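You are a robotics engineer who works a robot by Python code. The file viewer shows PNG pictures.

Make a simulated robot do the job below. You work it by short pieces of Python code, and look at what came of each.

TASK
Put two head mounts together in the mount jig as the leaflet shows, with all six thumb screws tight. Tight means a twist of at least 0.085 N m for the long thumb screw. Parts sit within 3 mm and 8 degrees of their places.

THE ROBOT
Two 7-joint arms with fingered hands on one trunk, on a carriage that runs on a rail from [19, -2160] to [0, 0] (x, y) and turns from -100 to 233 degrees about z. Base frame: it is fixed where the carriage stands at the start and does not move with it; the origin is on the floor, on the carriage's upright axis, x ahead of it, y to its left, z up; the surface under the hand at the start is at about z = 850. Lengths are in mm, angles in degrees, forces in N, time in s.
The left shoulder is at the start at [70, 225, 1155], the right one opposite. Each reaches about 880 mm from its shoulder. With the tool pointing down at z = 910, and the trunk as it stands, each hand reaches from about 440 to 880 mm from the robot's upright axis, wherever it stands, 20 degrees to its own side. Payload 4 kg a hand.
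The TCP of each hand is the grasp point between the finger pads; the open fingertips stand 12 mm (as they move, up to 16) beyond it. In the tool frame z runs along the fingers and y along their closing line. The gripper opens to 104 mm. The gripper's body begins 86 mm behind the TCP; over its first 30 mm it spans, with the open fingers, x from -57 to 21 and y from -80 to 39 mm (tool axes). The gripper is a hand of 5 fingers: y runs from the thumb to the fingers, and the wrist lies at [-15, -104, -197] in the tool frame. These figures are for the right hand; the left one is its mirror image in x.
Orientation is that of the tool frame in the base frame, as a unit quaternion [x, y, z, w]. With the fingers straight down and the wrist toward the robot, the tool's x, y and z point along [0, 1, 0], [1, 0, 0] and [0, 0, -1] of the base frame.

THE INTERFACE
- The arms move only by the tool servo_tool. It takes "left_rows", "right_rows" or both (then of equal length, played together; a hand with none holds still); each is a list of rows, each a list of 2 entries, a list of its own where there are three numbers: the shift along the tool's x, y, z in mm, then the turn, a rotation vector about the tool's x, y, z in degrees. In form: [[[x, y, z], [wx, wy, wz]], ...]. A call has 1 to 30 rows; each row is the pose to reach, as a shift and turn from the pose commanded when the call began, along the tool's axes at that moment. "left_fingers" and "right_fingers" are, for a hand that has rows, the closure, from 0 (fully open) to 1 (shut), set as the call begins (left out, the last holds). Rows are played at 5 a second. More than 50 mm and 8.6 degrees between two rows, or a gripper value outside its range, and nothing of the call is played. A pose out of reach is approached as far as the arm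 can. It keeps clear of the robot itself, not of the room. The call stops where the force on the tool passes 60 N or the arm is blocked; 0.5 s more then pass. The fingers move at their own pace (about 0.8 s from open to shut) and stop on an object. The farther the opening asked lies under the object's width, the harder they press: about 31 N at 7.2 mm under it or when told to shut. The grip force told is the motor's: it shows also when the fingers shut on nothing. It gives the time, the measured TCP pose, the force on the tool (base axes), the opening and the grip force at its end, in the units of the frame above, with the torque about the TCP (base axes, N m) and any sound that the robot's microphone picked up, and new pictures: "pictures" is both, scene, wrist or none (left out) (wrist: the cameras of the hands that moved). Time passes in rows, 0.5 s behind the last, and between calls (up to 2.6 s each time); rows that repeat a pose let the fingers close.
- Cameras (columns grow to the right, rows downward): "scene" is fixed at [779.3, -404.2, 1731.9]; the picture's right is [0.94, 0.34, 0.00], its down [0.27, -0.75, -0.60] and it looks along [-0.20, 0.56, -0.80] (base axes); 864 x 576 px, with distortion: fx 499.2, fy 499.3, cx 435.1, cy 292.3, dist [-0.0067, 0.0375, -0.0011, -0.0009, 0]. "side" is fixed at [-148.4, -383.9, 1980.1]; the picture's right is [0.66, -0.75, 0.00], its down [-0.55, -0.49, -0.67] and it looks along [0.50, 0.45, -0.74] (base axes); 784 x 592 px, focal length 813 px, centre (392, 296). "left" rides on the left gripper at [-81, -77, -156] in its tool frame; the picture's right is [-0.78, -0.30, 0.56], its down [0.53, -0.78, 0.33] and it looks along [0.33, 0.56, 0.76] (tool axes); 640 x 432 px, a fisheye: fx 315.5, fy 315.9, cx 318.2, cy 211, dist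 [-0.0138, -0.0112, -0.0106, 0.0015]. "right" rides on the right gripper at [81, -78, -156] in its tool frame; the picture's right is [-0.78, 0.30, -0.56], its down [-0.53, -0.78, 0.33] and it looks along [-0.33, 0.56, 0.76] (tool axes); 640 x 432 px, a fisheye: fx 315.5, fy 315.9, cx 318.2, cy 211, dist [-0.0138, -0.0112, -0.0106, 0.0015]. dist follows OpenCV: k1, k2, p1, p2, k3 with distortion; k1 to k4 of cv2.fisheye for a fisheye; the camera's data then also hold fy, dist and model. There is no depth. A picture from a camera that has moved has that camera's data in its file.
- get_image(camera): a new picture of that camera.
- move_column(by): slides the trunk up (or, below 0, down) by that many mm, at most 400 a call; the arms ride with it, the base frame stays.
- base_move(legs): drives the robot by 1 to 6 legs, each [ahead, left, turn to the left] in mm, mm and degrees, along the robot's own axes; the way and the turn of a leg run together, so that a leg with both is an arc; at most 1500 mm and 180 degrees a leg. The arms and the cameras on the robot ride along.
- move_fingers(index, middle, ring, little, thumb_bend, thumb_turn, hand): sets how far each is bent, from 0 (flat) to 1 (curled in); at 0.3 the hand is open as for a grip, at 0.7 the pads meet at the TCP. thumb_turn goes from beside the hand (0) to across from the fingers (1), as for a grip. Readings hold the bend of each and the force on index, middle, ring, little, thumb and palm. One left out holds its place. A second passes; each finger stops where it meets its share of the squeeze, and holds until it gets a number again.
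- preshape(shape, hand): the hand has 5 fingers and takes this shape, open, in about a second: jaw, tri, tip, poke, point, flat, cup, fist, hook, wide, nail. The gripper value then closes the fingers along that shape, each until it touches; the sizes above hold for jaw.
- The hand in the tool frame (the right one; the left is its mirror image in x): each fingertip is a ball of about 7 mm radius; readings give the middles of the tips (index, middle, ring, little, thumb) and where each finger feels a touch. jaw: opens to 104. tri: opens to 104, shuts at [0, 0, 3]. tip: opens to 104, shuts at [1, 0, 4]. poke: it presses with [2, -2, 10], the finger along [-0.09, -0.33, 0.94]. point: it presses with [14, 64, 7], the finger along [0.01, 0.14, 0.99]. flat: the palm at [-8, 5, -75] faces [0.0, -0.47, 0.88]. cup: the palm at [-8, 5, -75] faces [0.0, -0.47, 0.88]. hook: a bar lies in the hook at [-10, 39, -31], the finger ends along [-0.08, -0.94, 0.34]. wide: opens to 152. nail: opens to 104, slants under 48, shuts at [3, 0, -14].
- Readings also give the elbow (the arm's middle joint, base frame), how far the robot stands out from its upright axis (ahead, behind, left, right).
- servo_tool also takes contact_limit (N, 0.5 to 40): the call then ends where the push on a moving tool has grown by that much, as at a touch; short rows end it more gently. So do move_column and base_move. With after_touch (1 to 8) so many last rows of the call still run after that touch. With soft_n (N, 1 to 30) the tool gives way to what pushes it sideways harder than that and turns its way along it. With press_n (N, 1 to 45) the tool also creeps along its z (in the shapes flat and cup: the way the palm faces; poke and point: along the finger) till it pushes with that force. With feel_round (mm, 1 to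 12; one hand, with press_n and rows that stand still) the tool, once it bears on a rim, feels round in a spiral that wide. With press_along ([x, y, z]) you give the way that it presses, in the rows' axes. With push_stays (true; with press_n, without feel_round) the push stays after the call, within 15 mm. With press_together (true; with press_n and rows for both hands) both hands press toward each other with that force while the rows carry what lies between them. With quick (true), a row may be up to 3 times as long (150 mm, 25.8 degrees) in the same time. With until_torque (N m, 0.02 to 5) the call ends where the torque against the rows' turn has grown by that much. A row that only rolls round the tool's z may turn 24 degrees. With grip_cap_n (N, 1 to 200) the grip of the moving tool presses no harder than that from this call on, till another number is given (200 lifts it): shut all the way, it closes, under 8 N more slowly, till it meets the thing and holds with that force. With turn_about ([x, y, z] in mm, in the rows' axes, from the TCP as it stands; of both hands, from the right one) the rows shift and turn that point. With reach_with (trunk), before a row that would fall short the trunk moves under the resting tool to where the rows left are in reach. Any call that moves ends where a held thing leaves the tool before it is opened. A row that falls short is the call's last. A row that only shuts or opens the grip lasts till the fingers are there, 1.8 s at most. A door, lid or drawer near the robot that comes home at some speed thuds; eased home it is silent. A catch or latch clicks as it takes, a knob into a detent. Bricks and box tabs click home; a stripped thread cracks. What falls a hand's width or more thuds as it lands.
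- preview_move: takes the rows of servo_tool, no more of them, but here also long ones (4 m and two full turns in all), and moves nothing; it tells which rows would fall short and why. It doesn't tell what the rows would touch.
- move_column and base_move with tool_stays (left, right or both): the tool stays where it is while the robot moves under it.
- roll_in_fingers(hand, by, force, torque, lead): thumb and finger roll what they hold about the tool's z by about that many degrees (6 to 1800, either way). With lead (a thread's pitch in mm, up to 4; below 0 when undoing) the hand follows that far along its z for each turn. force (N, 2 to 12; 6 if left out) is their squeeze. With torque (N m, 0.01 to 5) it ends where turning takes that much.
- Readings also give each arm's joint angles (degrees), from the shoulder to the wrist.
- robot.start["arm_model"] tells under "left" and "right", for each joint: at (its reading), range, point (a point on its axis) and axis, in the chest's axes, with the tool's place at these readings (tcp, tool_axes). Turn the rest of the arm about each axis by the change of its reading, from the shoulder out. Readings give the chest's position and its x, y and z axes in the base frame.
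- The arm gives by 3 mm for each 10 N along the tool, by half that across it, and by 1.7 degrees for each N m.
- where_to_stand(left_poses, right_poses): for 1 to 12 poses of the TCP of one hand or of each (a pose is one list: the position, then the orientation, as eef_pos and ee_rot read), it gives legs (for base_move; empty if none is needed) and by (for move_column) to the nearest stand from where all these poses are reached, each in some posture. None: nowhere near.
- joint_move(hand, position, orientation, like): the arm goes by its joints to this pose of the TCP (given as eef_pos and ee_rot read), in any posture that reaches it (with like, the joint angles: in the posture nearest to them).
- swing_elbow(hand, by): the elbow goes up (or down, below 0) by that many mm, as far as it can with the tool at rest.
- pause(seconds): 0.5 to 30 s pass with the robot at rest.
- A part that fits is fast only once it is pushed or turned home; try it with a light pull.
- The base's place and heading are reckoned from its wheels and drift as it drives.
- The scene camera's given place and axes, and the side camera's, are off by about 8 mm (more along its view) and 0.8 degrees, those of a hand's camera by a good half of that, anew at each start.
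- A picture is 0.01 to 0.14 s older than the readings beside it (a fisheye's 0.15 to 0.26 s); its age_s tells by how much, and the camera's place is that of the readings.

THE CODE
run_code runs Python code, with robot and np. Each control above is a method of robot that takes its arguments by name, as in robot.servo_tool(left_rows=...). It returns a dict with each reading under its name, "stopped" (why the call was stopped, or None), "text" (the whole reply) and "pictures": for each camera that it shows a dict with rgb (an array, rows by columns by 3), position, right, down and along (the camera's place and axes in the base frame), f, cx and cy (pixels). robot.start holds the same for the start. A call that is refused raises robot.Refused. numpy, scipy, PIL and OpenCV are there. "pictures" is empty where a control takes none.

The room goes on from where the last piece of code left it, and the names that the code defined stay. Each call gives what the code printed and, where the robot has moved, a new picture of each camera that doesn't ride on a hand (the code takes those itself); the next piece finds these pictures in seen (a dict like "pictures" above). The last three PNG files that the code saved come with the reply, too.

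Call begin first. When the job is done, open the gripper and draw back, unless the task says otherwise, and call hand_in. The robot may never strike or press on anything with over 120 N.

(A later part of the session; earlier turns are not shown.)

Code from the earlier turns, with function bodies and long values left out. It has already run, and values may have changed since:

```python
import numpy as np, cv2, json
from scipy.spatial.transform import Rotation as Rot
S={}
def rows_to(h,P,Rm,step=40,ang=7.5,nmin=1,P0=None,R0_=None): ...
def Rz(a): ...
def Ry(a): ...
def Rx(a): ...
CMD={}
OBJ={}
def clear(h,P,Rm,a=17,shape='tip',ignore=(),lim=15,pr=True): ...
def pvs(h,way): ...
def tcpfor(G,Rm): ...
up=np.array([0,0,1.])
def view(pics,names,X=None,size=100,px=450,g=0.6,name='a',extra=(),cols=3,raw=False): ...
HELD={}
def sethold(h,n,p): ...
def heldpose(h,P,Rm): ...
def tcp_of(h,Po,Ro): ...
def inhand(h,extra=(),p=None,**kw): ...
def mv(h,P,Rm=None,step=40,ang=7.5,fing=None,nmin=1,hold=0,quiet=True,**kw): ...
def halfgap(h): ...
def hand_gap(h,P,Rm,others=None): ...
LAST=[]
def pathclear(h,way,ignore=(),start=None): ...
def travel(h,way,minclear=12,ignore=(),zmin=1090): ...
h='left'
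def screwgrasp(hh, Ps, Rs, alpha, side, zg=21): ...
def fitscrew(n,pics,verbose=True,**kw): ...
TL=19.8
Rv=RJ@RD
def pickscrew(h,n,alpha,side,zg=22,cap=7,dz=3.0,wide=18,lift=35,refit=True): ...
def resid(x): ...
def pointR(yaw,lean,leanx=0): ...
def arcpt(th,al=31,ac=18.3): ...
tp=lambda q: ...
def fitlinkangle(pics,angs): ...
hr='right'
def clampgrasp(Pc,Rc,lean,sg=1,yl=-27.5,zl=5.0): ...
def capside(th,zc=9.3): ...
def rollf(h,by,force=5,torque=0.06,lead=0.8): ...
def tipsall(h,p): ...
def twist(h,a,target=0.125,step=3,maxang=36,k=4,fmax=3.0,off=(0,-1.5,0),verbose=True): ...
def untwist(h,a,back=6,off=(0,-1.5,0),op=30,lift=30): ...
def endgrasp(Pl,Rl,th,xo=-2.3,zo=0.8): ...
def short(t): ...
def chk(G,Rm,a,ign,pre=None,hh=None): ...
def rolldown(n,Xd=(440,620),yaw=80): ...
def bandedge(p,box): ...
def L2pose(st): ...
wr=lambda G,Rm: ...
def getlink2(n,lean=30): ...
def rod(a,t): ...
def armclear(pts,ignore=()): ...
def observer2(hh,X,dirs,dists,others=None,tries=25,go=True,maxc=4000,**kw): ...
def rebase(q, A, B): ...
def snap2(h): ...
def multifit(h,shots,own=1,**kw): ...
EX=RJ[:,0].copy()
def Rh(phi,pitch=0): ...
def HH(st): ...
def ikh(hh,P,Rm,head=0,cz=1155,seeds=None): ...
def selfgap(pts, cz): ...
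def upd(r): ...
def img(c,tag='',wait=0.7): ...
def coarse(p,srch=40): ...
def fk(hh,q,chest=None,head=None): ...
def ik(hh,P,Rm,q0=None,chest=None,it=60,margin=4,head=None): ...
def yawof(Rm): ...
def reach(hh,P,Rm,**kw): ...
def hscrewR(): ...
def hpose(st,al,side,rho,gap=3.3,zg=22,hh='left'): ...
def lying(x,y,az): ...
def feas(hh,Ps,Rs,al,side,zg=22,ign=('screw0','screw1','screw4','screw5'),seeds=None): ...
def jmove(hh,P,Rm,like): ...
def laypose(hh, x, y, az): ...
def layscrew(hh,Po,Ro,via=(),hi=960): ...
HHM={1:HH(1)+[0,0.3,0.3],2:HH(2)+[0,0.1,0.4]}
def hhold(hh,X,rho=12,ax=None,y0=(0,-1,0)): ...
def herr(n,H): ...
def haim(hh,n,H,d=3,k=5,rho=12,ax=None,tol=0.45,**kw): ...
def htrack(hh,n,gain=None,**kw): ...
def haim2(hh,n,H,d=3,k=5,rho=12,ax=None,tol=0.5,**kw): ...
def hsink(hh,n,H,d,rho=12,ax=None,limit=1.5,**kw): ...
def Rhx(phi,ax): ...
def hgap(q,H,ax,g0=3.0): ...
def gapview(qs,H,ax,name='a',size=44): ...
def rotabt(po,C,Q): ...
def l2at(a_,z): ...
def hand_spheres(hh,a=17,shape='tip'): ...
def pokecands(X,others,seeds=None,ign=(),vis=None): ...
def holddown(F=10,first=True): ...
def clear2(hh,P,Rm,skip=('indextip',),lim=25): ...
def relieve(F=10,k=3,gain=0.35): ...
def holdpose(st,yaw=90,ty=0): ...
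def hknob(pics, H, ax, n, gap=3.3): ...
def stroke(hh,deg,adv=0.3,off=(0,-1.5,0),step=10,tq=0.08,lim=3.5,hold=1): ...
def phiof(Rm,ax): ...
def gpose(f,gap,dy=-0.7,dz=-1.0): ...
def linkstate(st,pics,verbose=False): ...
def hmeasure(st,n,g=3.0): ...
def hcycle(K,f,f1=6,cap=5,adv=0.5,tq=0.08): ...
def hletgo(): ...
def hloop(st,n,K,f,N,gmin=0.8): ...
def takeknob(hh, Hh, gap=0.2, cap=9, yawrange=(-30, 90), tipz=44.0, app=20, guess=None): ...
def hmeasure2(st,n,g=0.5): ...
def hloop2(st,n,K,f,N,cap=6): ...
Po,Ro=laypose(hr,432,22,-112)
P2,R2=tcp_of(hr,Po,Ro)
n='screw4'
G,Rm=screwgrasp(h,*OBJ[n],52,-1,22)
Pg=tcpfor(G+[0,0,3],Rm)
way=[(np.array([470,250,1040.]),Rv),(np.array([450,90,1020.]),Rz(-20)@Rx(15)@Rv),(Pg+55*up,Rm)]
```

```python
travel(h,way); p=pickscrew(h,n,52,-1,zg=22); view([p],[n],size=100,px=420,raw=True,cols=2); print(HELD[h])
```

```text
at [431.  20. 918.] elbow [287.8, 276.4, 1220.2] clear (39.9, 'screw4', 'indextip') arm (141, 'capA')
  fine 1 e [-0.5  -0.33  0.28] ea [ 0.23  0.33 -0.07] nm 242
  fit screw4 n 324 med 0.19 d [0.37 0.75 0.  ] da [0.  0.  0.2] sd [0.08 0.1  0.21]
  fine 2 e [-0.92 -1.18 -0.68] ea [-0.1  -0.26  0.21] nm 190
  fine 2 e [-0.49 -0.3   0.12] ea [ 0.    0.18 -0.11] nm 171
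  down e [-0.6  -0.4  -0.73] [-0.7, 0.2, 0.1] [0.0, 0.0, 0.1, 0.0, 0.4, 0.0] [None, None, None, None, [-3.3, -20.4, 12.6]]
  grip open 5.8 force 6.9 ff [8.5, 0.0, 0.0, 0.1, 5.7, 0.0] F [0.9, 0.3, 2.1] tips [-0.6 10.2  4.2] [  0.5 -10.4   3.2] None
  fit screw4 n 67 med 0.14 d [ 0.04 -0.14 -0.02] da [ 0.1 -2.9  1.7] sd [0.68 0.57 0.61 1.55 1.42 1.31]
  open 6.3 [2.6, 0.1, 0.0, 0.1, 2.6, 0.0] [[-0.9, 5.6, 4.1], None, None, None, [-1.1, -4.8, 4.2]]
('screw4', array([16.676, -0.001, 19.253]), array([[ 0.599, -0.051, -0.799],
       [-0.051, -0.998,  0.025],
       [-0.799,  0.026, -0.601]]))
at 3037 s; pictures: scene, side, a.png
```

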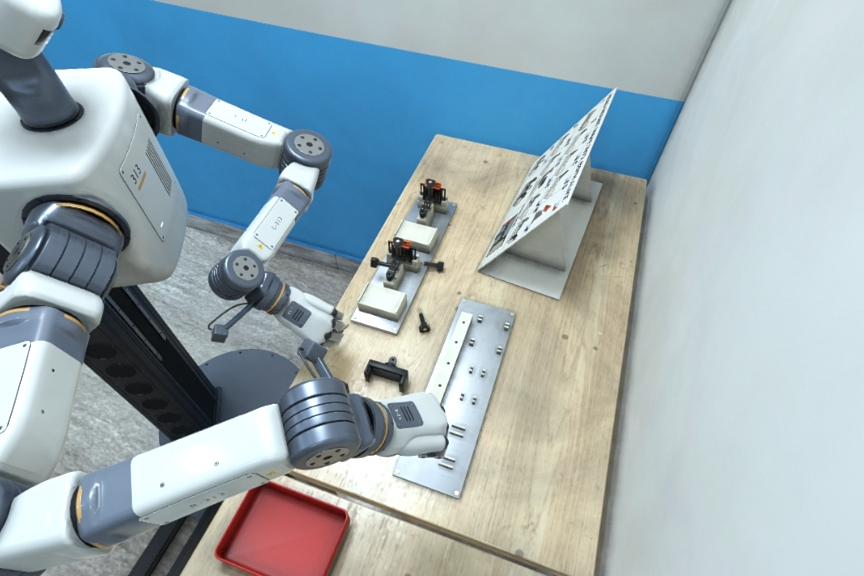

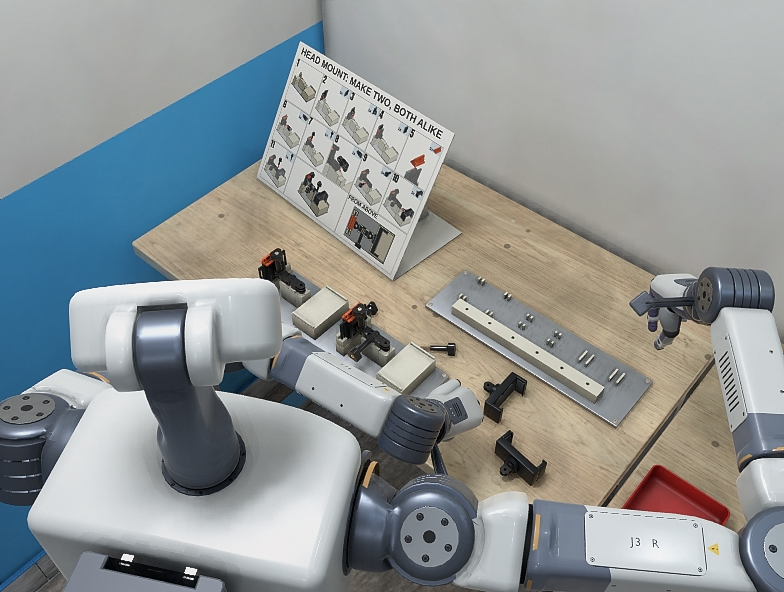

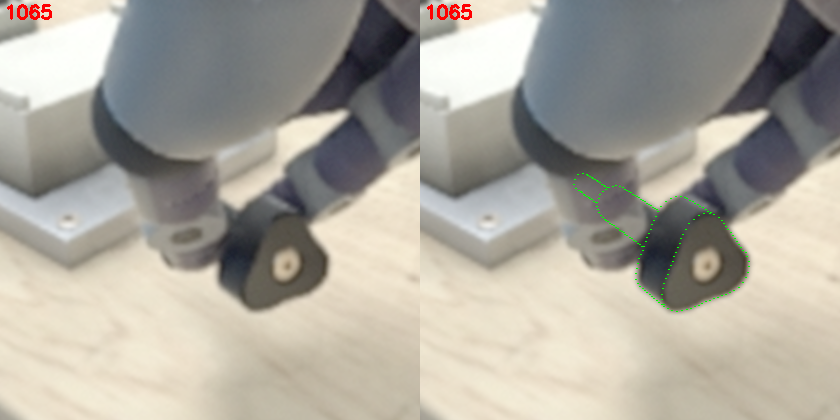

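```python
st=1; H=HHM[1].copy(); ax=EX.copy(); print(H,HH(1))
for rho in (12,-42,25):
    for d in (25,3,-18):
        Ph,Rh_=hhold(h,H-EX*(TL+d),rho); q,ne,pts=ik(h,Ph,Rh_,it=60); print(rho,d,np.round(Ph),np.round(q),round(ne,1),armclear(pts),clear(h,Ph,Rh_)[:3])
for f in (-125,-90,-60,-30,8,40):
    Ph,Rh_=gpose(f,2); q,ne,pts=ik(h,Ph,Rh_,it=60); print(f,np.round(Ph),np.round(q),round(ne,1),armclear(pts),clear(h,Ph,Rh_)[:3])
```

```text
[473.367 413.862 911.849] [473.367 413.562 911.549]
  clear []
12 25 [404. 413. 917.] [  98.   53. -117.  104.  120.  -34. -107.] 0.0 (102, 'capB') []
  clear [(13.2, 'jig', 'index')]
12 3 [426. 413. 917.] [  90.   51. -106.   99.  114.  -39. -104.] 0.2 (91, 'screw3') [(13.2, 'jig', 'index')]
  clear [(7.8, 'plateB', 'thumb'), (8.9, 'capB', 'thumb'), (12.8, 'sliderB', 'thumb'), (13.2, 'jig', 'index'), (13.8, 'padA', 'thumb')]
12 -18 [447. 413. 917.] [  81.   49.  -93.   95.  108.  -45. -101.] 0.0 (83, 'screw3') [(7.8, 'plateB', 'thumb'), (8.9, 'capB', 'thumb'), (12.8, 'sliderB', 'thumb')]
  clear []
-42 25 [404. 417. 915.] [  77.   49. -111.   71.   10.   70.   30.] 0.0 (60, 'table') []
  clear [(12.2, 'jig', 'thumb')]
-42 3 [426. 418. 915.] [  77.   45. -111.   66.   11.   71.   31.] 0.0 (58, 'jig') [(12.2, 'jig', 'thumb')]
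  clear [(-3.1, 'jig', 'thumb'), (0.9, 'plateB', 'thumb'), (3.5, 'capB', 'little'), (8.1, 'screw3', 'little'), (12.9, 'sliderB', 'thumb'), (13.9, 'padA', 'thumb')]
-42 -18 [447. 418. 915.] [  77.   41. -111.   61.   13.   72.   32.] 0.0 (58, 'jig') [(-3.1, 'jig', 'thumb'), (0.9, 'plateB', 'thumb'), (3.5, 'capB', 'little')]
  clear []
25 25 [404. 412. 917.] [ 112.   45. -133.  109.  101.  -26.  -86.] 0.0 (107, 'capB') []
  clear [(10.5, 'jig', 'index')]
25 3 [426. 412. 917.] [ 110.   42. -132.  105.  105.  -26.  -89.] 0.0 (94, 'screw3') [(10.5, 'jig', 'index')]
  clear [(9.0, 'jig', 'index'), (10.4, 'capB', 'thumb'), (11.6, 'plateB', 'thumb'), (14.2, 'sliderB', 'thumb')]
25 -18 [447. 412. 917.] [ 109.   39. -131.  101.  109.  -27.  -92.] 0.0 (94, 'screw3') [(9.0, 'jig', 'index'), (10.4, 'capB', 'thumb'), (11.6, 'plateB', 'thumb')]
  clear [(8.1, 'table', 'thumb'), (11.9, 'jig', 'thumb')]
-125 [430. 412. 911.] [  65.   50. -114.   85. -123.  -65.  131.] 0.0 (82, 'table') [(8.1, 'table', 'thumb'), (11.9, 'jig', 'thumb')]
  clear [(9.1, 'jig', 'index')]
-90 [430. 412. 911.] [  74.   56. -116.   93. -136.  -43.  114.] 0.0 (82, 'table') [(9.1, 'jig', 'index')]
  clear [(11.3, 'jig', 'index')]
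-60 [430. 412. 910.] [  94.   53. -137.  103. -119.  -27.   81.] 0.0 (82, 'table') [(11.3, 'jig', 'index')]
  clear [(12.5, 'jig', 'index')]
-30 [430. 412. 910.] [  95.   54. -132.  112.  -36.  -11.  -25.] 0.4 (100, 'table') [(12.5, 'jig', 'index')]
  clear [(11.9, 'jig', 'index'), (15.0, 'table', 'index')]
8 [430. 413. 910.] [ 102.   41. -143.  119.   -5.  -43.  -73.] 0.0 (103, 'table') [(11.9, 'jig', 'index'), (15.0, 'table', 'index')]
  clear [(3.4, 'table', 'little')]
40 [430. 413. 910.] [  96.   33. -142.  119.   -3.  -72.  -95.] 0.1 (81, 'table') [(3.4, 'table', 'little')]
at 3037 s; pictures: none, as the robot has not moved
```

```python
Ph,Rh_=hhold(h,H-EX*(TL+25),12); print(Ph,Rh_,S['left_joint angles'] if 'left_joint angles' in S else [k for k in S if 'joint' in k])
P0,R0_=CMD[h]
from scipy.spatial.transform import Slerp
def slerp(Ra,Rb,t): return Slerp([0,1],Rot.from_matrix([Ra,Rb]))(t).as_matrix()
way=[(P0*[1,1,0]+[0,0,1000],R0_),(np.array([420,200,1030.]),slerp(R0_,Rh_,0.4)),(np.array([380,400,1010.]),Rh_),(Ph+[-15,0,30],Rh_),(Ph,Rh_)]
print(pvs(h,way),pathclear(h,way))
r=robot.preview_move(left_rows=rows_to(h,*way[0]) ) if False else None
```

```text
[403.683 412.749 917.23 ] [[ 0.8   -0.016  0.599]
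 [-0.137 -0.978  0.157]
 [ 0.584 -0.208 -0.785]] [67.2, -12.5, -96.3, 101.3, 22.2, -97.6, 49.7]
ok (26.6, 'jig', 'indextip', [404.0, 413.0, 917.0])
at 3037 s; pictures: scene, side
```

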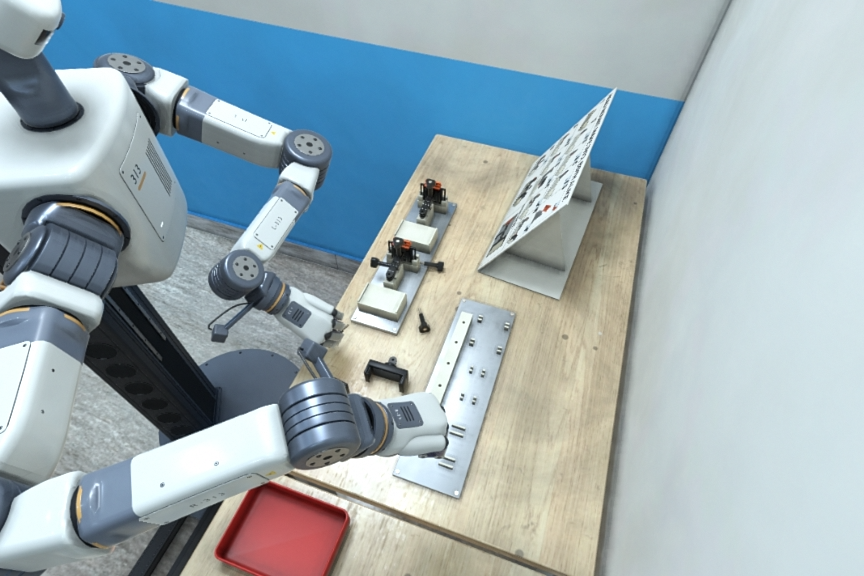

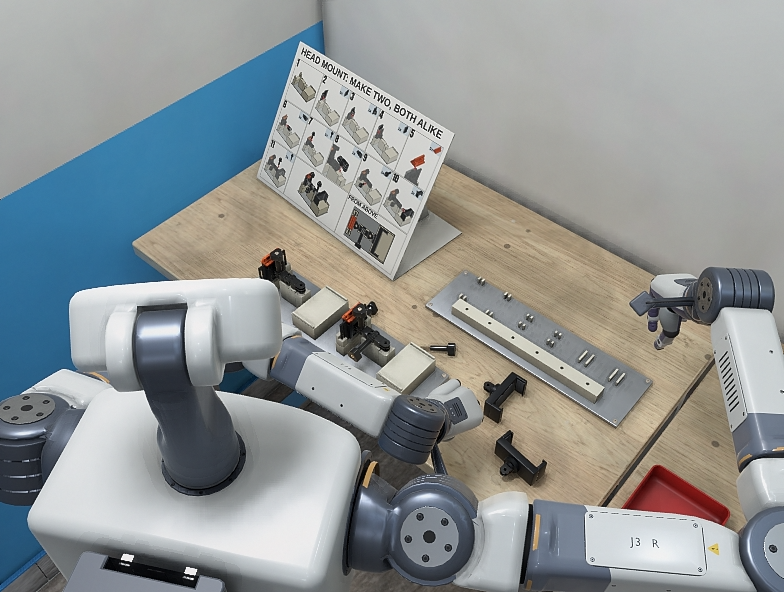

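```python
travel(h,way); print(S['left_joint angles'],S['left_finger forces'],S['left_elbow'])
p=inhand(h,sp=1.,sa=3.)
others=[hhold(h,H-EX*(TL+d),rho) for d,rho in((25,12),(-18,12),(25,-42))]+[gpose(f,2) for f in(-120,-60,8)]
dirs=[Rz(az)@Ry(-el)@EX for az in(-25,-15,-5,-35) for el in (10,20,30)]
w=observer2(hr,H-EX*12,dirs,[170,200,230],others,go=False,mingap=45); print(w)
```

```text
at [404. 413. 917.] elbow [-8.9, 562.8, 1139.5] clear (26.6, 'jig', 'indextip') arm (103, 'capB')
[74.6, 55.7, -85.9, 103.3, 103.1, -47.8, -98.6] [2.7, 0.0, 0.0, 0.1, 2.8, 0.0] [-8.9, 562.8, 1139.5]
  fit screw4 n 66 med 0.19 d [-0.13  0.54 -0.69] da [ 2.2  0.  -0.4] sd [0.71 0.49 0.66 1.57 1.59 1.17]
  no observer pose 1 0
None
at 3044 s; pictures: scene, side
```

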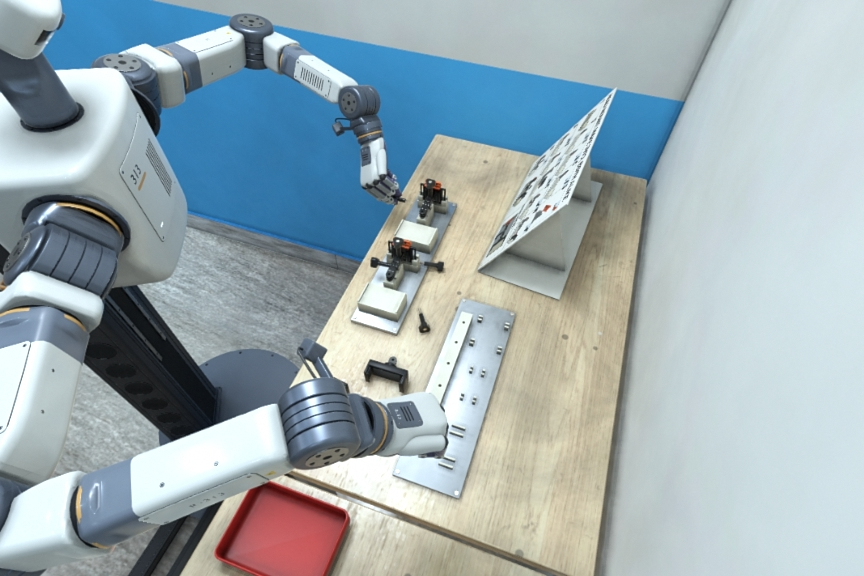

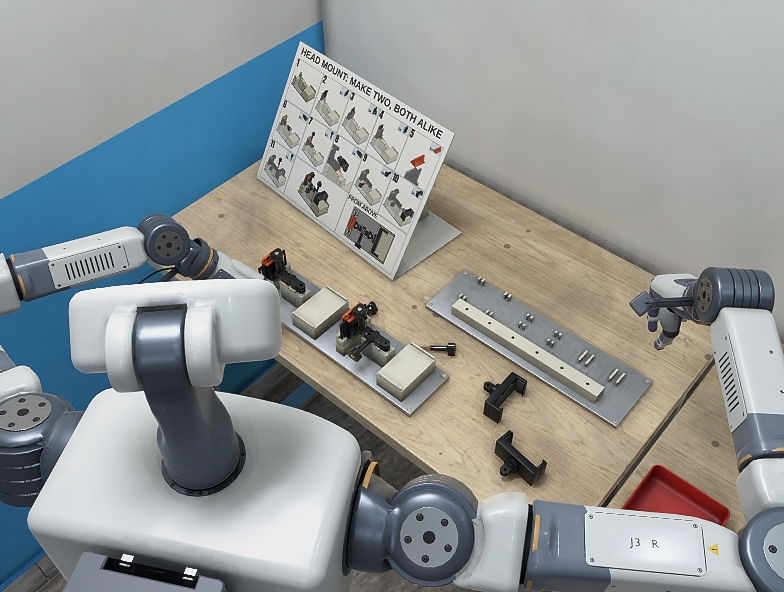

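```python
def dirn(az,el): return Rz(az)@np.array([0,-np.cos(np.radians(el)),np.sin(np.radians(el))])
for els in ((15,25),(30,35),(40,45),(55,)):
    dirs=[dirn(az,el) for az in(-35,-25,-15,-5,10) for el in els]
    print(els); w=observer2(hr,H-EX*12,dirs,[170,200,230],others,go=False,mingap=40,nominal=Rz(60)@Rv,maxc=600)
```

```text
(15, 25)
  observer right try 0 dist 170 P [561. 365. 986.] cam dir [-0.38 -0.82  0.42] z [ 0.73  0.36 -0.58] y [0.   0.85 0.53] gap 41
(30, 35)
  observer right try 0 dist 170 P [589. 382. 894.] cam dir [ 0.14 -0.81  0.57] z [ 0.05  0.37 -0.93] y [0.25 0.9  0.37] gap 72
(40, 45)
  observer right try 0 dist 170 P [587. 372. 896.] cam dir [ 0.12 -0.7   0.71] z [ 0.03  0.19 -0.98] y [0.32 0.93 0.19] gap 57
(55,)
  observer right try 0 dist 170 P [582. 359. 900.] cam dir [ 0.1  -0.56  0.82] z [ 0.  0. -1.] y [0.4  0.92 0.  ] gap 45
at 3044 s; pictures: scene, side
```

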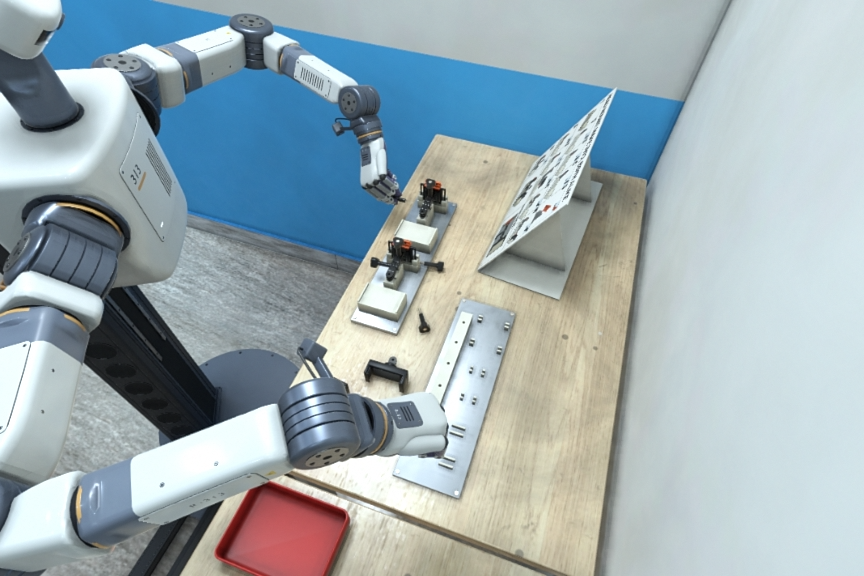

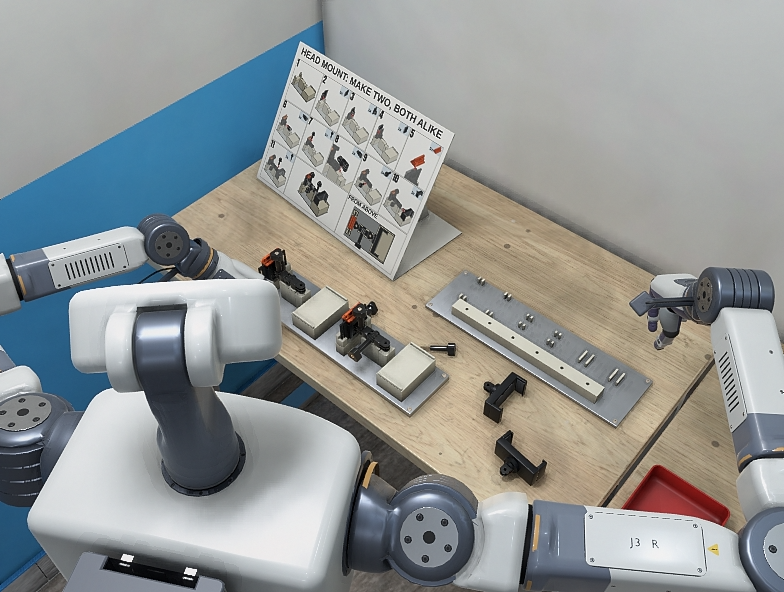

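```python
dirs=[dirn(az,el) for az in(-25,-20,-15) for el in (25,30)]
w=observer2(hr,H-EX*12,dirs,[170,185,200],others,go=False,mingap=45,nominal=Rz(60)@Rv,maxc=600,minclear=22)
P,Rm=w[-1]; clear(hr,P,Rm,halfgap(hr),lim=50); q,ne,pts=ik(hr,P,Rm,it=60); print(q,armclear(pts)); print(pathclear(hr,w),[np.round(x[0]) for x in w]); print(hand_spheres(hr,10)[0])
```

```text
observer right try 0 dist 170 P [566. 381. 988.] cam dir [-0.3  -0.81  0.5 ] z [ 0.68  0.38 -0.63] y [-0.07  0.89  0.45] gap 47
  clear [(35.4, 'capA', 'cam'), (35.7, 'screw2', 'thumb'), (36.2, 'plateA', 'cam')]
[  82.462   21.568 -100.67    93.87    -2.321  -43.021   53.998] (53, 'screw2')
(35.4, 'capA', 'cam', [566.0, 381.0, 988.0]) [array([ 680., -170., 1050.]), array([ 566.,  381., 1038.]), array([566., 381., 988.])]
['indextip', 'index', 'index', 'index', 'index', 'index', 'index', 'index', 'index', 'index', 'index', 'middle', 'middle', 'middle', 'middle', 'middle', 'middle', 'middle', 'middle', 'middle', 'middle', 'middle', 'middle', 'thumbtip', 'thumb', 'thumb', 'thumb', 'thumb', 'thumb', 'thumb', 'thumb', 'thumb', 'thumb', 'thumb', 'ring', 'ring', 'ring', 'ring', 'ring', 'ring', 'ring', 'ring', 'little', 'little', 'little', 'little', 'little', 'little', 'little', 'little', 'palm', 'palm', 'palm', 'palm', 'palm', 'palm', 'palm', 'palm', 'wrist', 'wrist', 'wrist', 'cam']
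at 3044 s; pictures: scene, side
```

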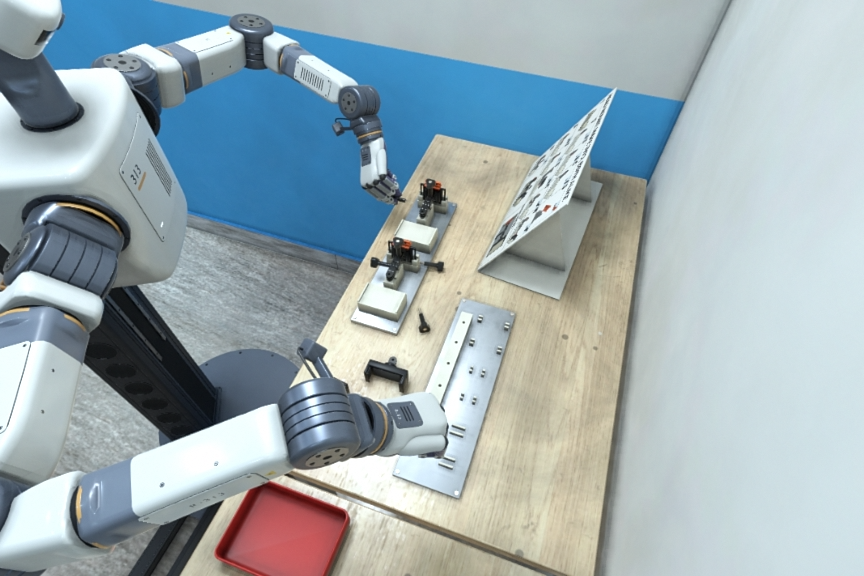

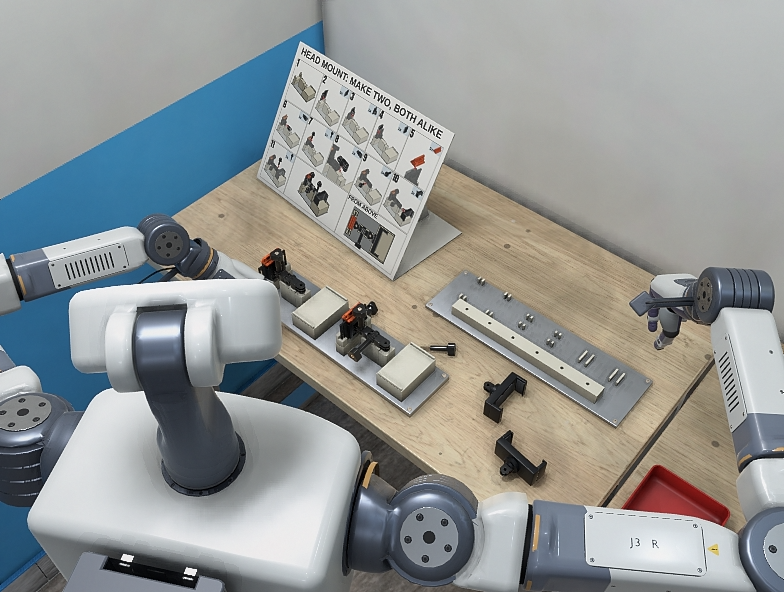

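```python
OBSR1=w[-1]
way=[(np.array([620,80,1070.]),slerp(CMD[hr][1],Rm,0.5)),(P+[0,0,70],Rm),(P,Rm)]
travel(hr,way,zmin=1120); print(S['right_joint angles'])
p,q=snap2(h); OBJ[n]=heldpose(h,p['Pt'],p['Rt']); print(q['nm'],p['nm']); view([q,p],[n,'link0','link1'],size=130,px=560,raw=True,cols=2)
```

```text
at [566. 381. 988.] elbow [504.2, -90.5, 1167.4] clear (35.4, 'capA', 'cam') arm (56, 'screw2')
[86.9, 20.8, -105.9, 94.3, -3.3, -43.5, 60.2]
191 263
at 3050 s; pictures: scene, side, a.png
```

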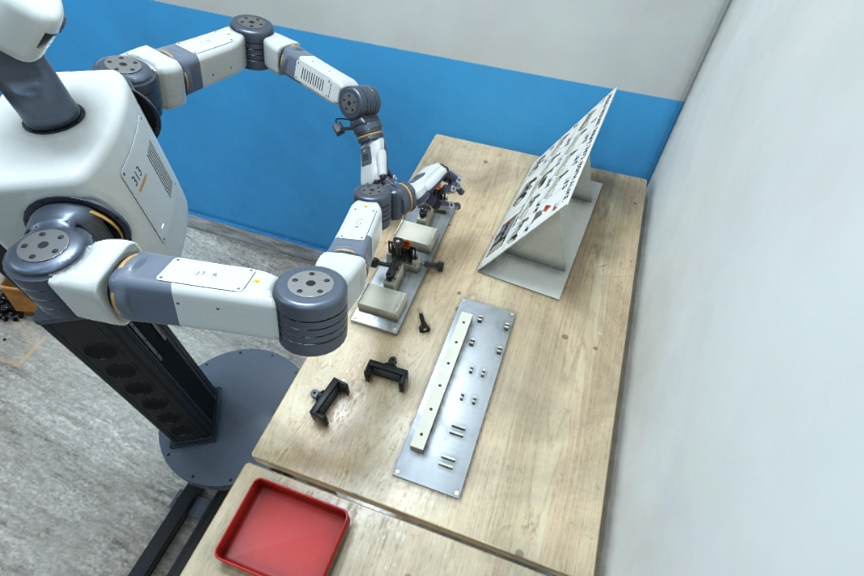

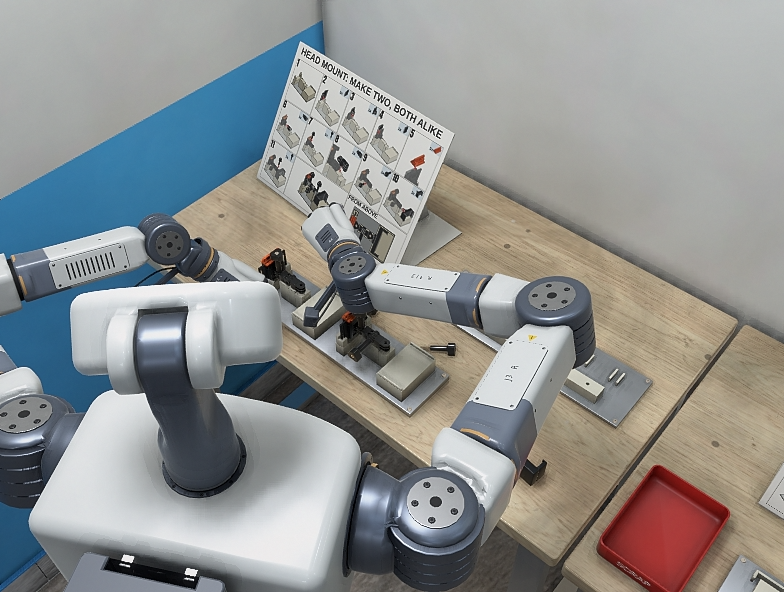

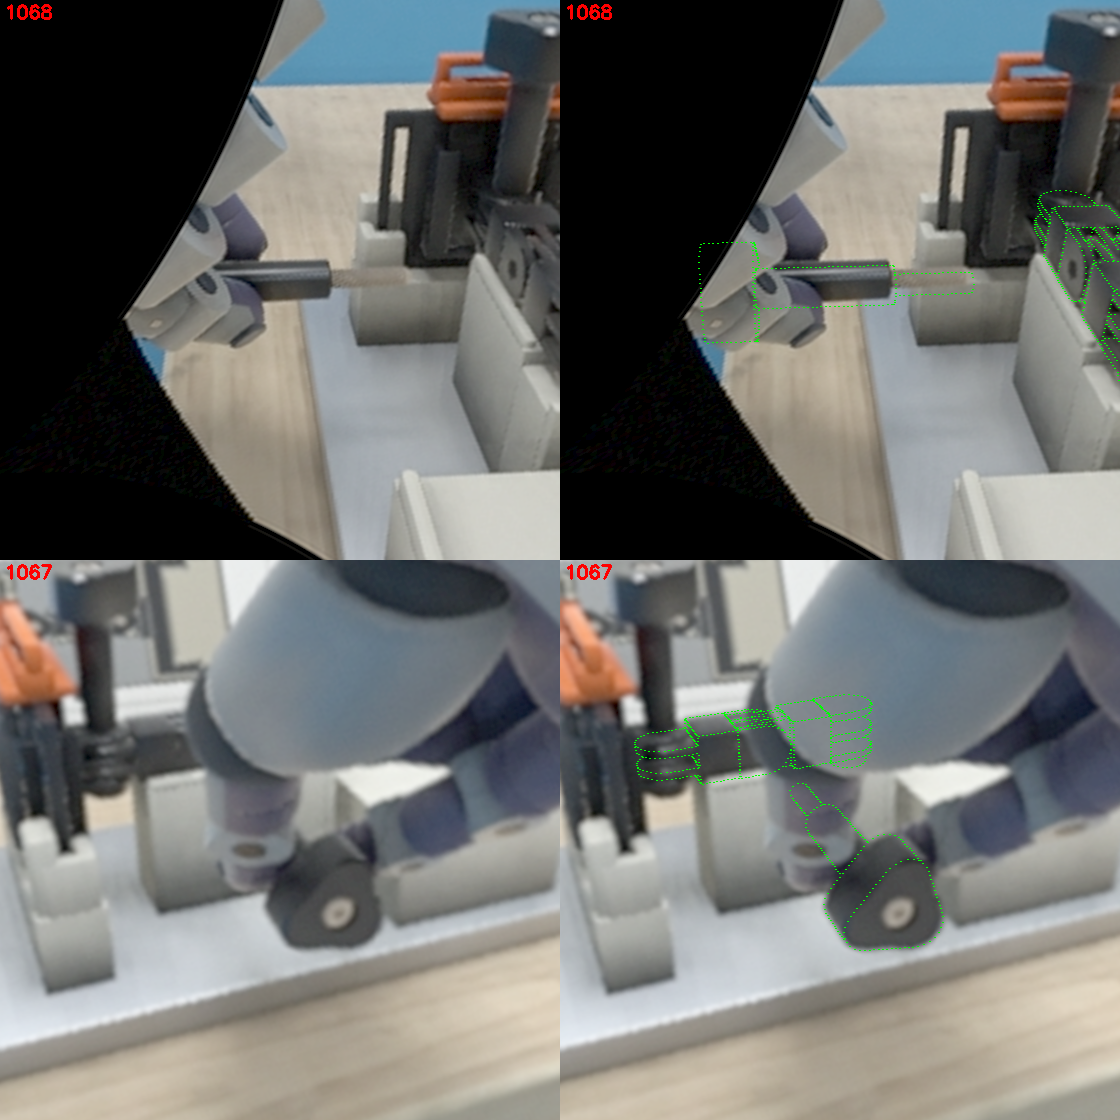

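```python
Ph,Rh_=hhold(h,H-EX*(TL+14),12); mv(h,Ph,Rh_,step=5); pA,qA=snap2(h)
Ph2,Rh2=hhold(h,H-EX*(TL+18),-42); print(pvs(h,[(Ph2,Rh2)]),pathclear(h,[(Ph2,Rh2)]),hand_gap(h,Ph2,Rh2))
mv(h,Ph2,Rh2,step=5,ang=6); pB,qB=snap2(h); print(S['left_finger forces'],S['left_joint angles'])
mv(h,Ph,Rh_,step=5,ang=6); pC,qC=snap2(h); print(S['left_finger forces'],S['left_joint angles'])
A_=(pC['Pt'],pC['Rt']); qBr=rebase(qB,(pB['Pt'],pB['Rt']),A_); qAr=rebase(qA,(pA['Pt'],pA['Rt']),A_)
OBJ[n]=heldpose(h,*A_)
for i in range(2): fitscrew(n,[qC,qBr,qAr],rng=3 if i==0 else 2,sl=4)
print(herr(n,H)); view([qC,qBr,pC],[n],size=90,px=420,raw=True,cols=4)
```

```text
ok (22.3, 'jig', 'index', [413.0, 414.0, 918.0]) 108.90389933907213
[2.6, 0.0, 0.0, 0.1, 2.8, 0.1] [45.0, 45.2, -52.2, 70.4, 149.1, -73.8, -123.7]
[2.5, 0.0, 0.0, 0.0, 2.5, 0.0] [60.8, 52.3, -66.2, 102.1, 94.6, -57.4, -96.0]
  screwfit [(np.float64(-1.1), np.float64(-0.8)), (np.float64(-1.45), np.float64(1.8)), (np.float64(-1.45), np.float64(0.8))] dz [1.1 0.6 1.4] d [-1.1  -0.05  1.52] axis [-0.999  0.03  -0.021]
  screwfit [(np.float64(0.15), np.float64(-0.8)), (np.float64(-0.05), np.float64(0.5)), (np.float64(-0.2), np.float64(0.8))] dz [-0.  -0.5  0.3] d [-0.   -0.02  0.04] axis [-0.999  0.038 -0.026]
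(array([-15.17,  -1.02,   1.16]), array([ 2.2, -1.5]))
at 3060 s; pictures: scene, side, a.png
```

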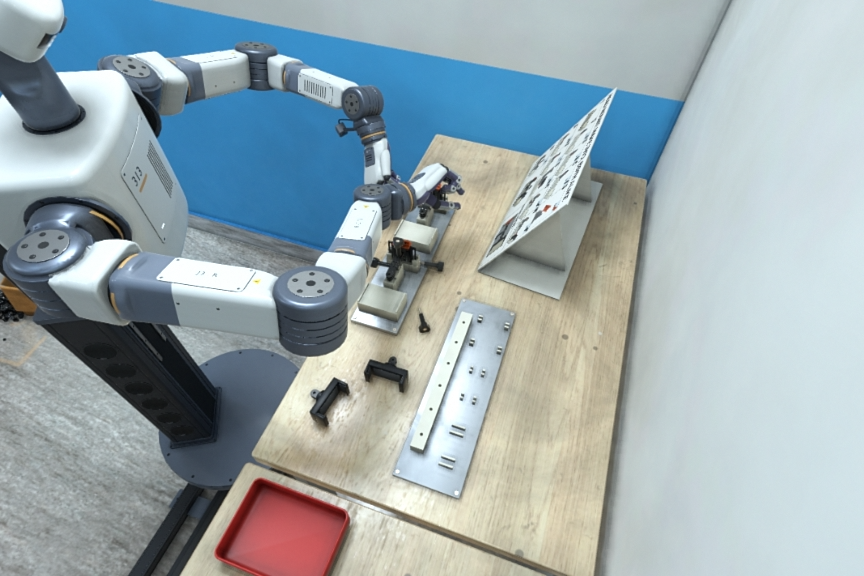

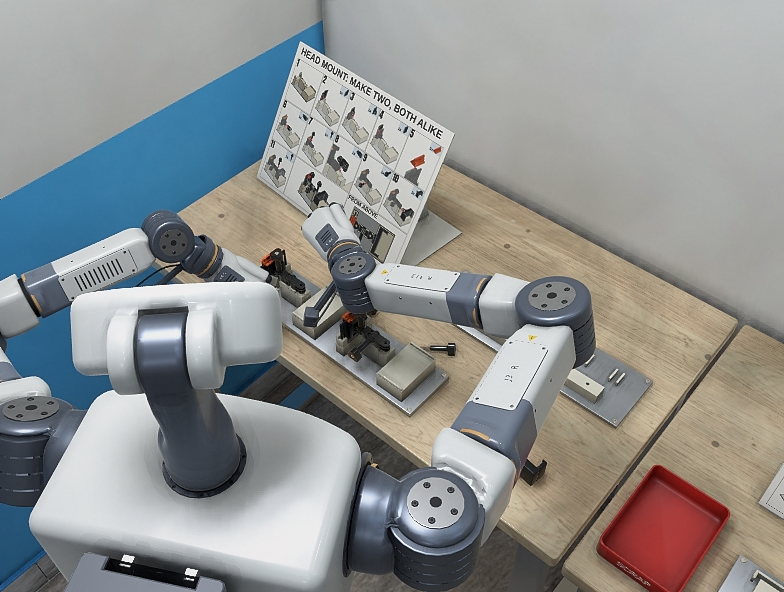

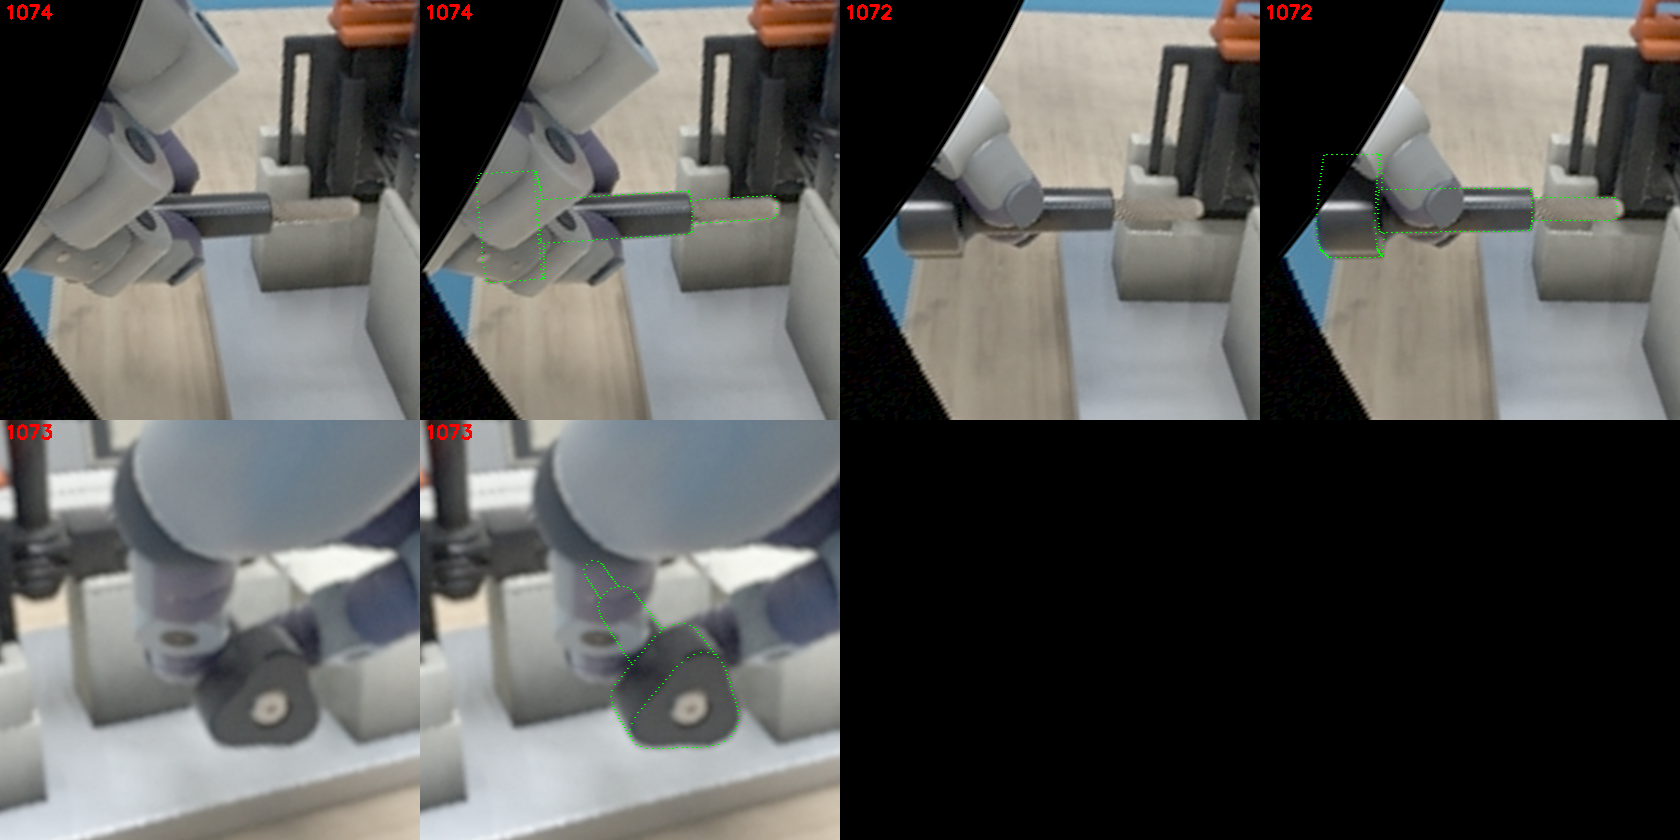

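```python
sethold(h,n,pC)
Ph,Rh_=hhold(h,H-EX*(TL+7),12); mv(h,Ph,Rh_,step=4,nmin=3)
haim2(h,n,H,d=3,k=5)
view([LAST[1],LAST[0]],[n,'link0','link1'],size=110,px=600,raw=True,cols=2)
```

```text
screwfit [(np.float64(0.7), np.float64(0.5))] dz [-0.1] d [ 0.1  -0.37 -0.59] axis [-1.    -0.002 -0.003]
  aim [-6.25 -1.23 -0.97] [-0.1 -0.2] [2.7, 0.0, 0.0, 0.0, 3.0, 0.1]
  screwfit [(np.float64(-0.85), np.float64(1.8))] dz [0.4] d [-0.41  0.44  0.71] axis [-0.999 -0.018 -0.028]
  aim [-3.03  0.81  0.97] [-1.  -1.6] [2.9, 0.1, 0.0, 0.0, 3.2, 0.0]
  screwfit [(np.float64(0.2), np.float64(-1.0))] dz [-0.] d [ 0.   -0.1  -0.17] axis [-1.     0.011  0.017]
  aim [-3.04  0.19 -0.13] [0.6 1. ] [2.9, 0.0, 0.0, 0.0, 3.2, 0.0]
at 3066 s; pictures: scene, side, a.png
```

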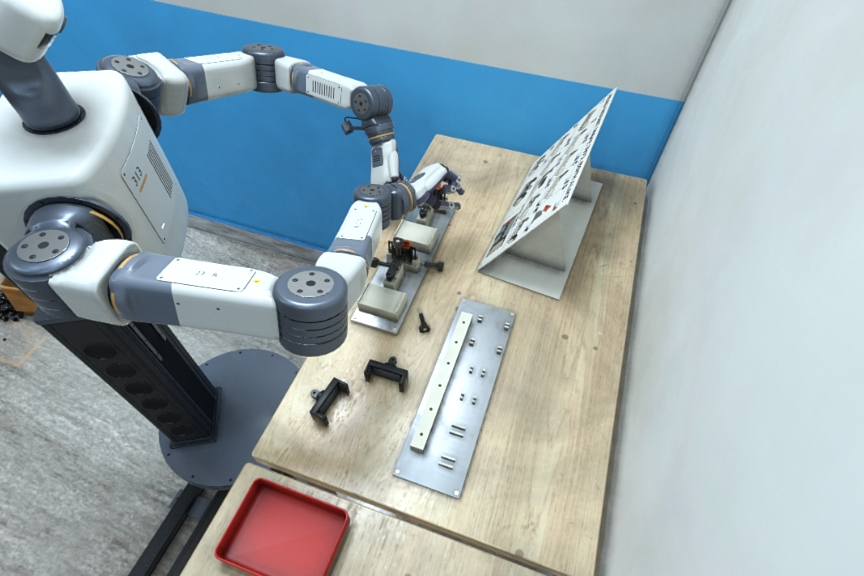

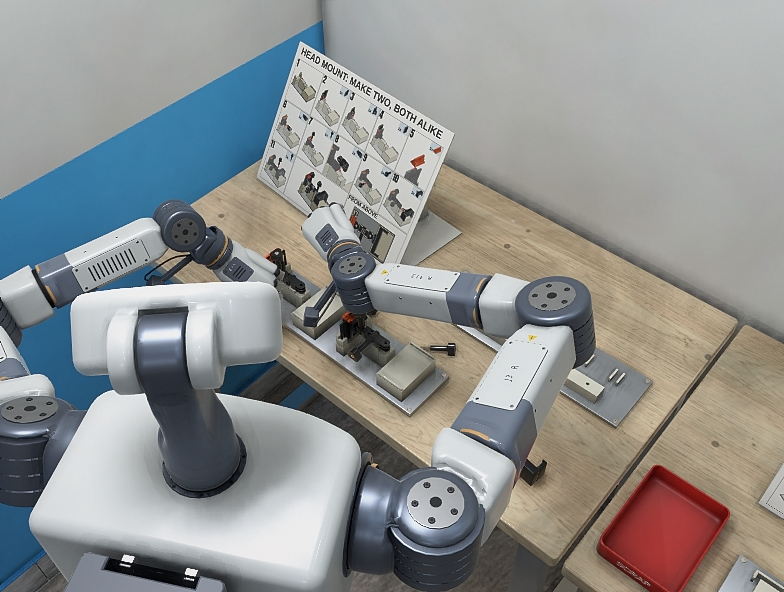

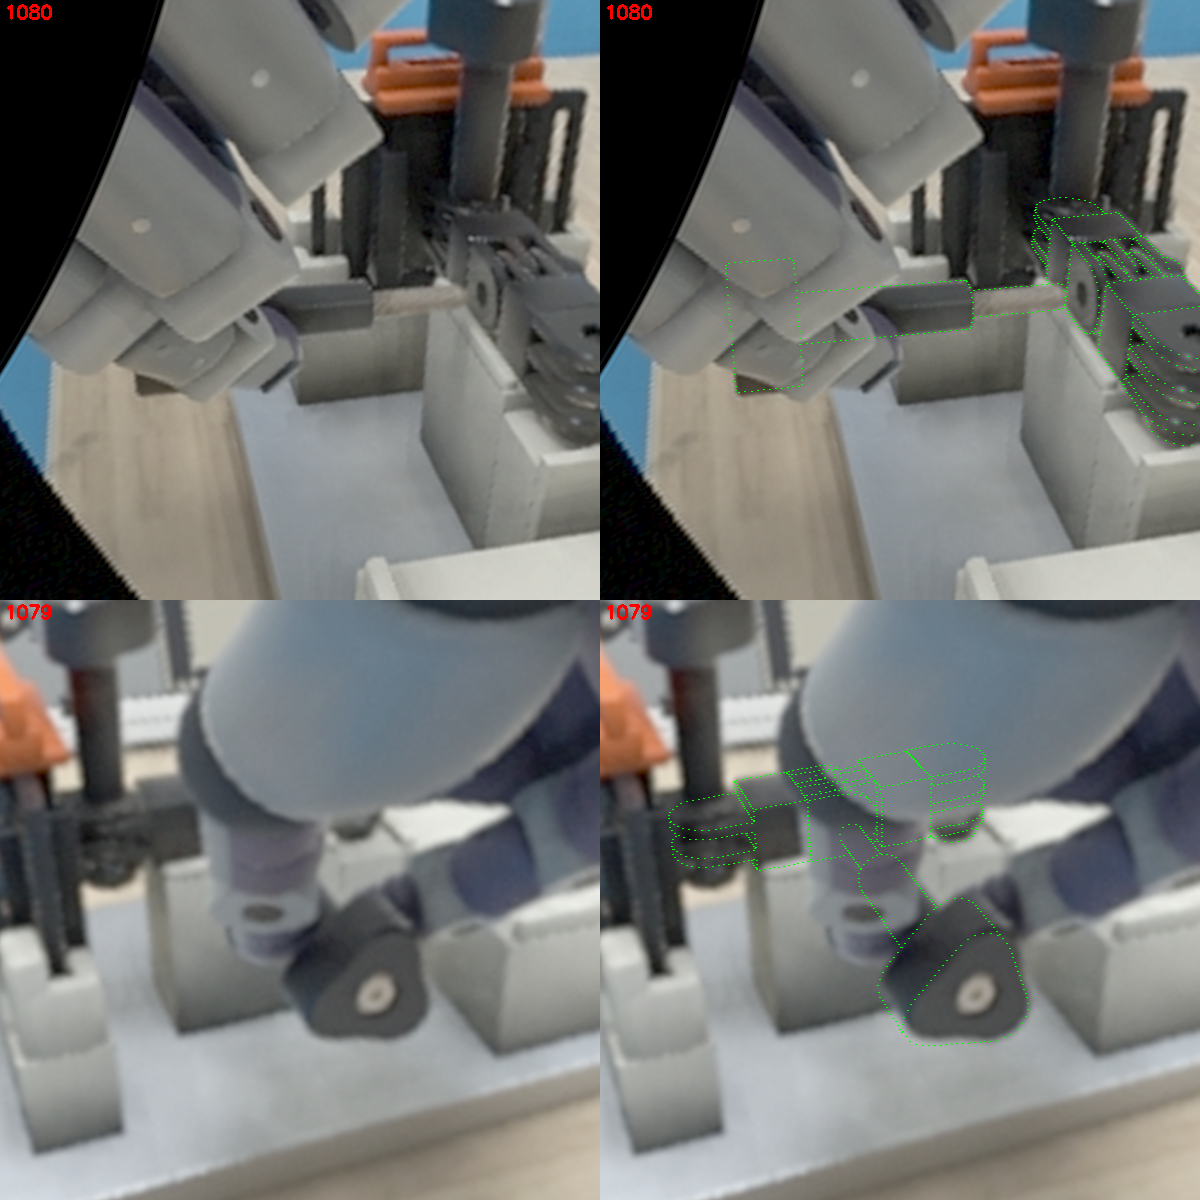

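```python
r=hsink(h,n,H,5); view([LAST[1],LAST[0]],[n],X=H-EX*15,size=90,px=520,raw=True,cols=2)
```

```text
sink (array([ 4.06,  0.65, -0.17]), array([ 0.1, -0. ])) [ 0.1    0.333 -0.433] [2.9, 0.1, 0.0, 0.1, 3.2, 0.0]
at 3071 s; pictures: scene, side, a.png
```

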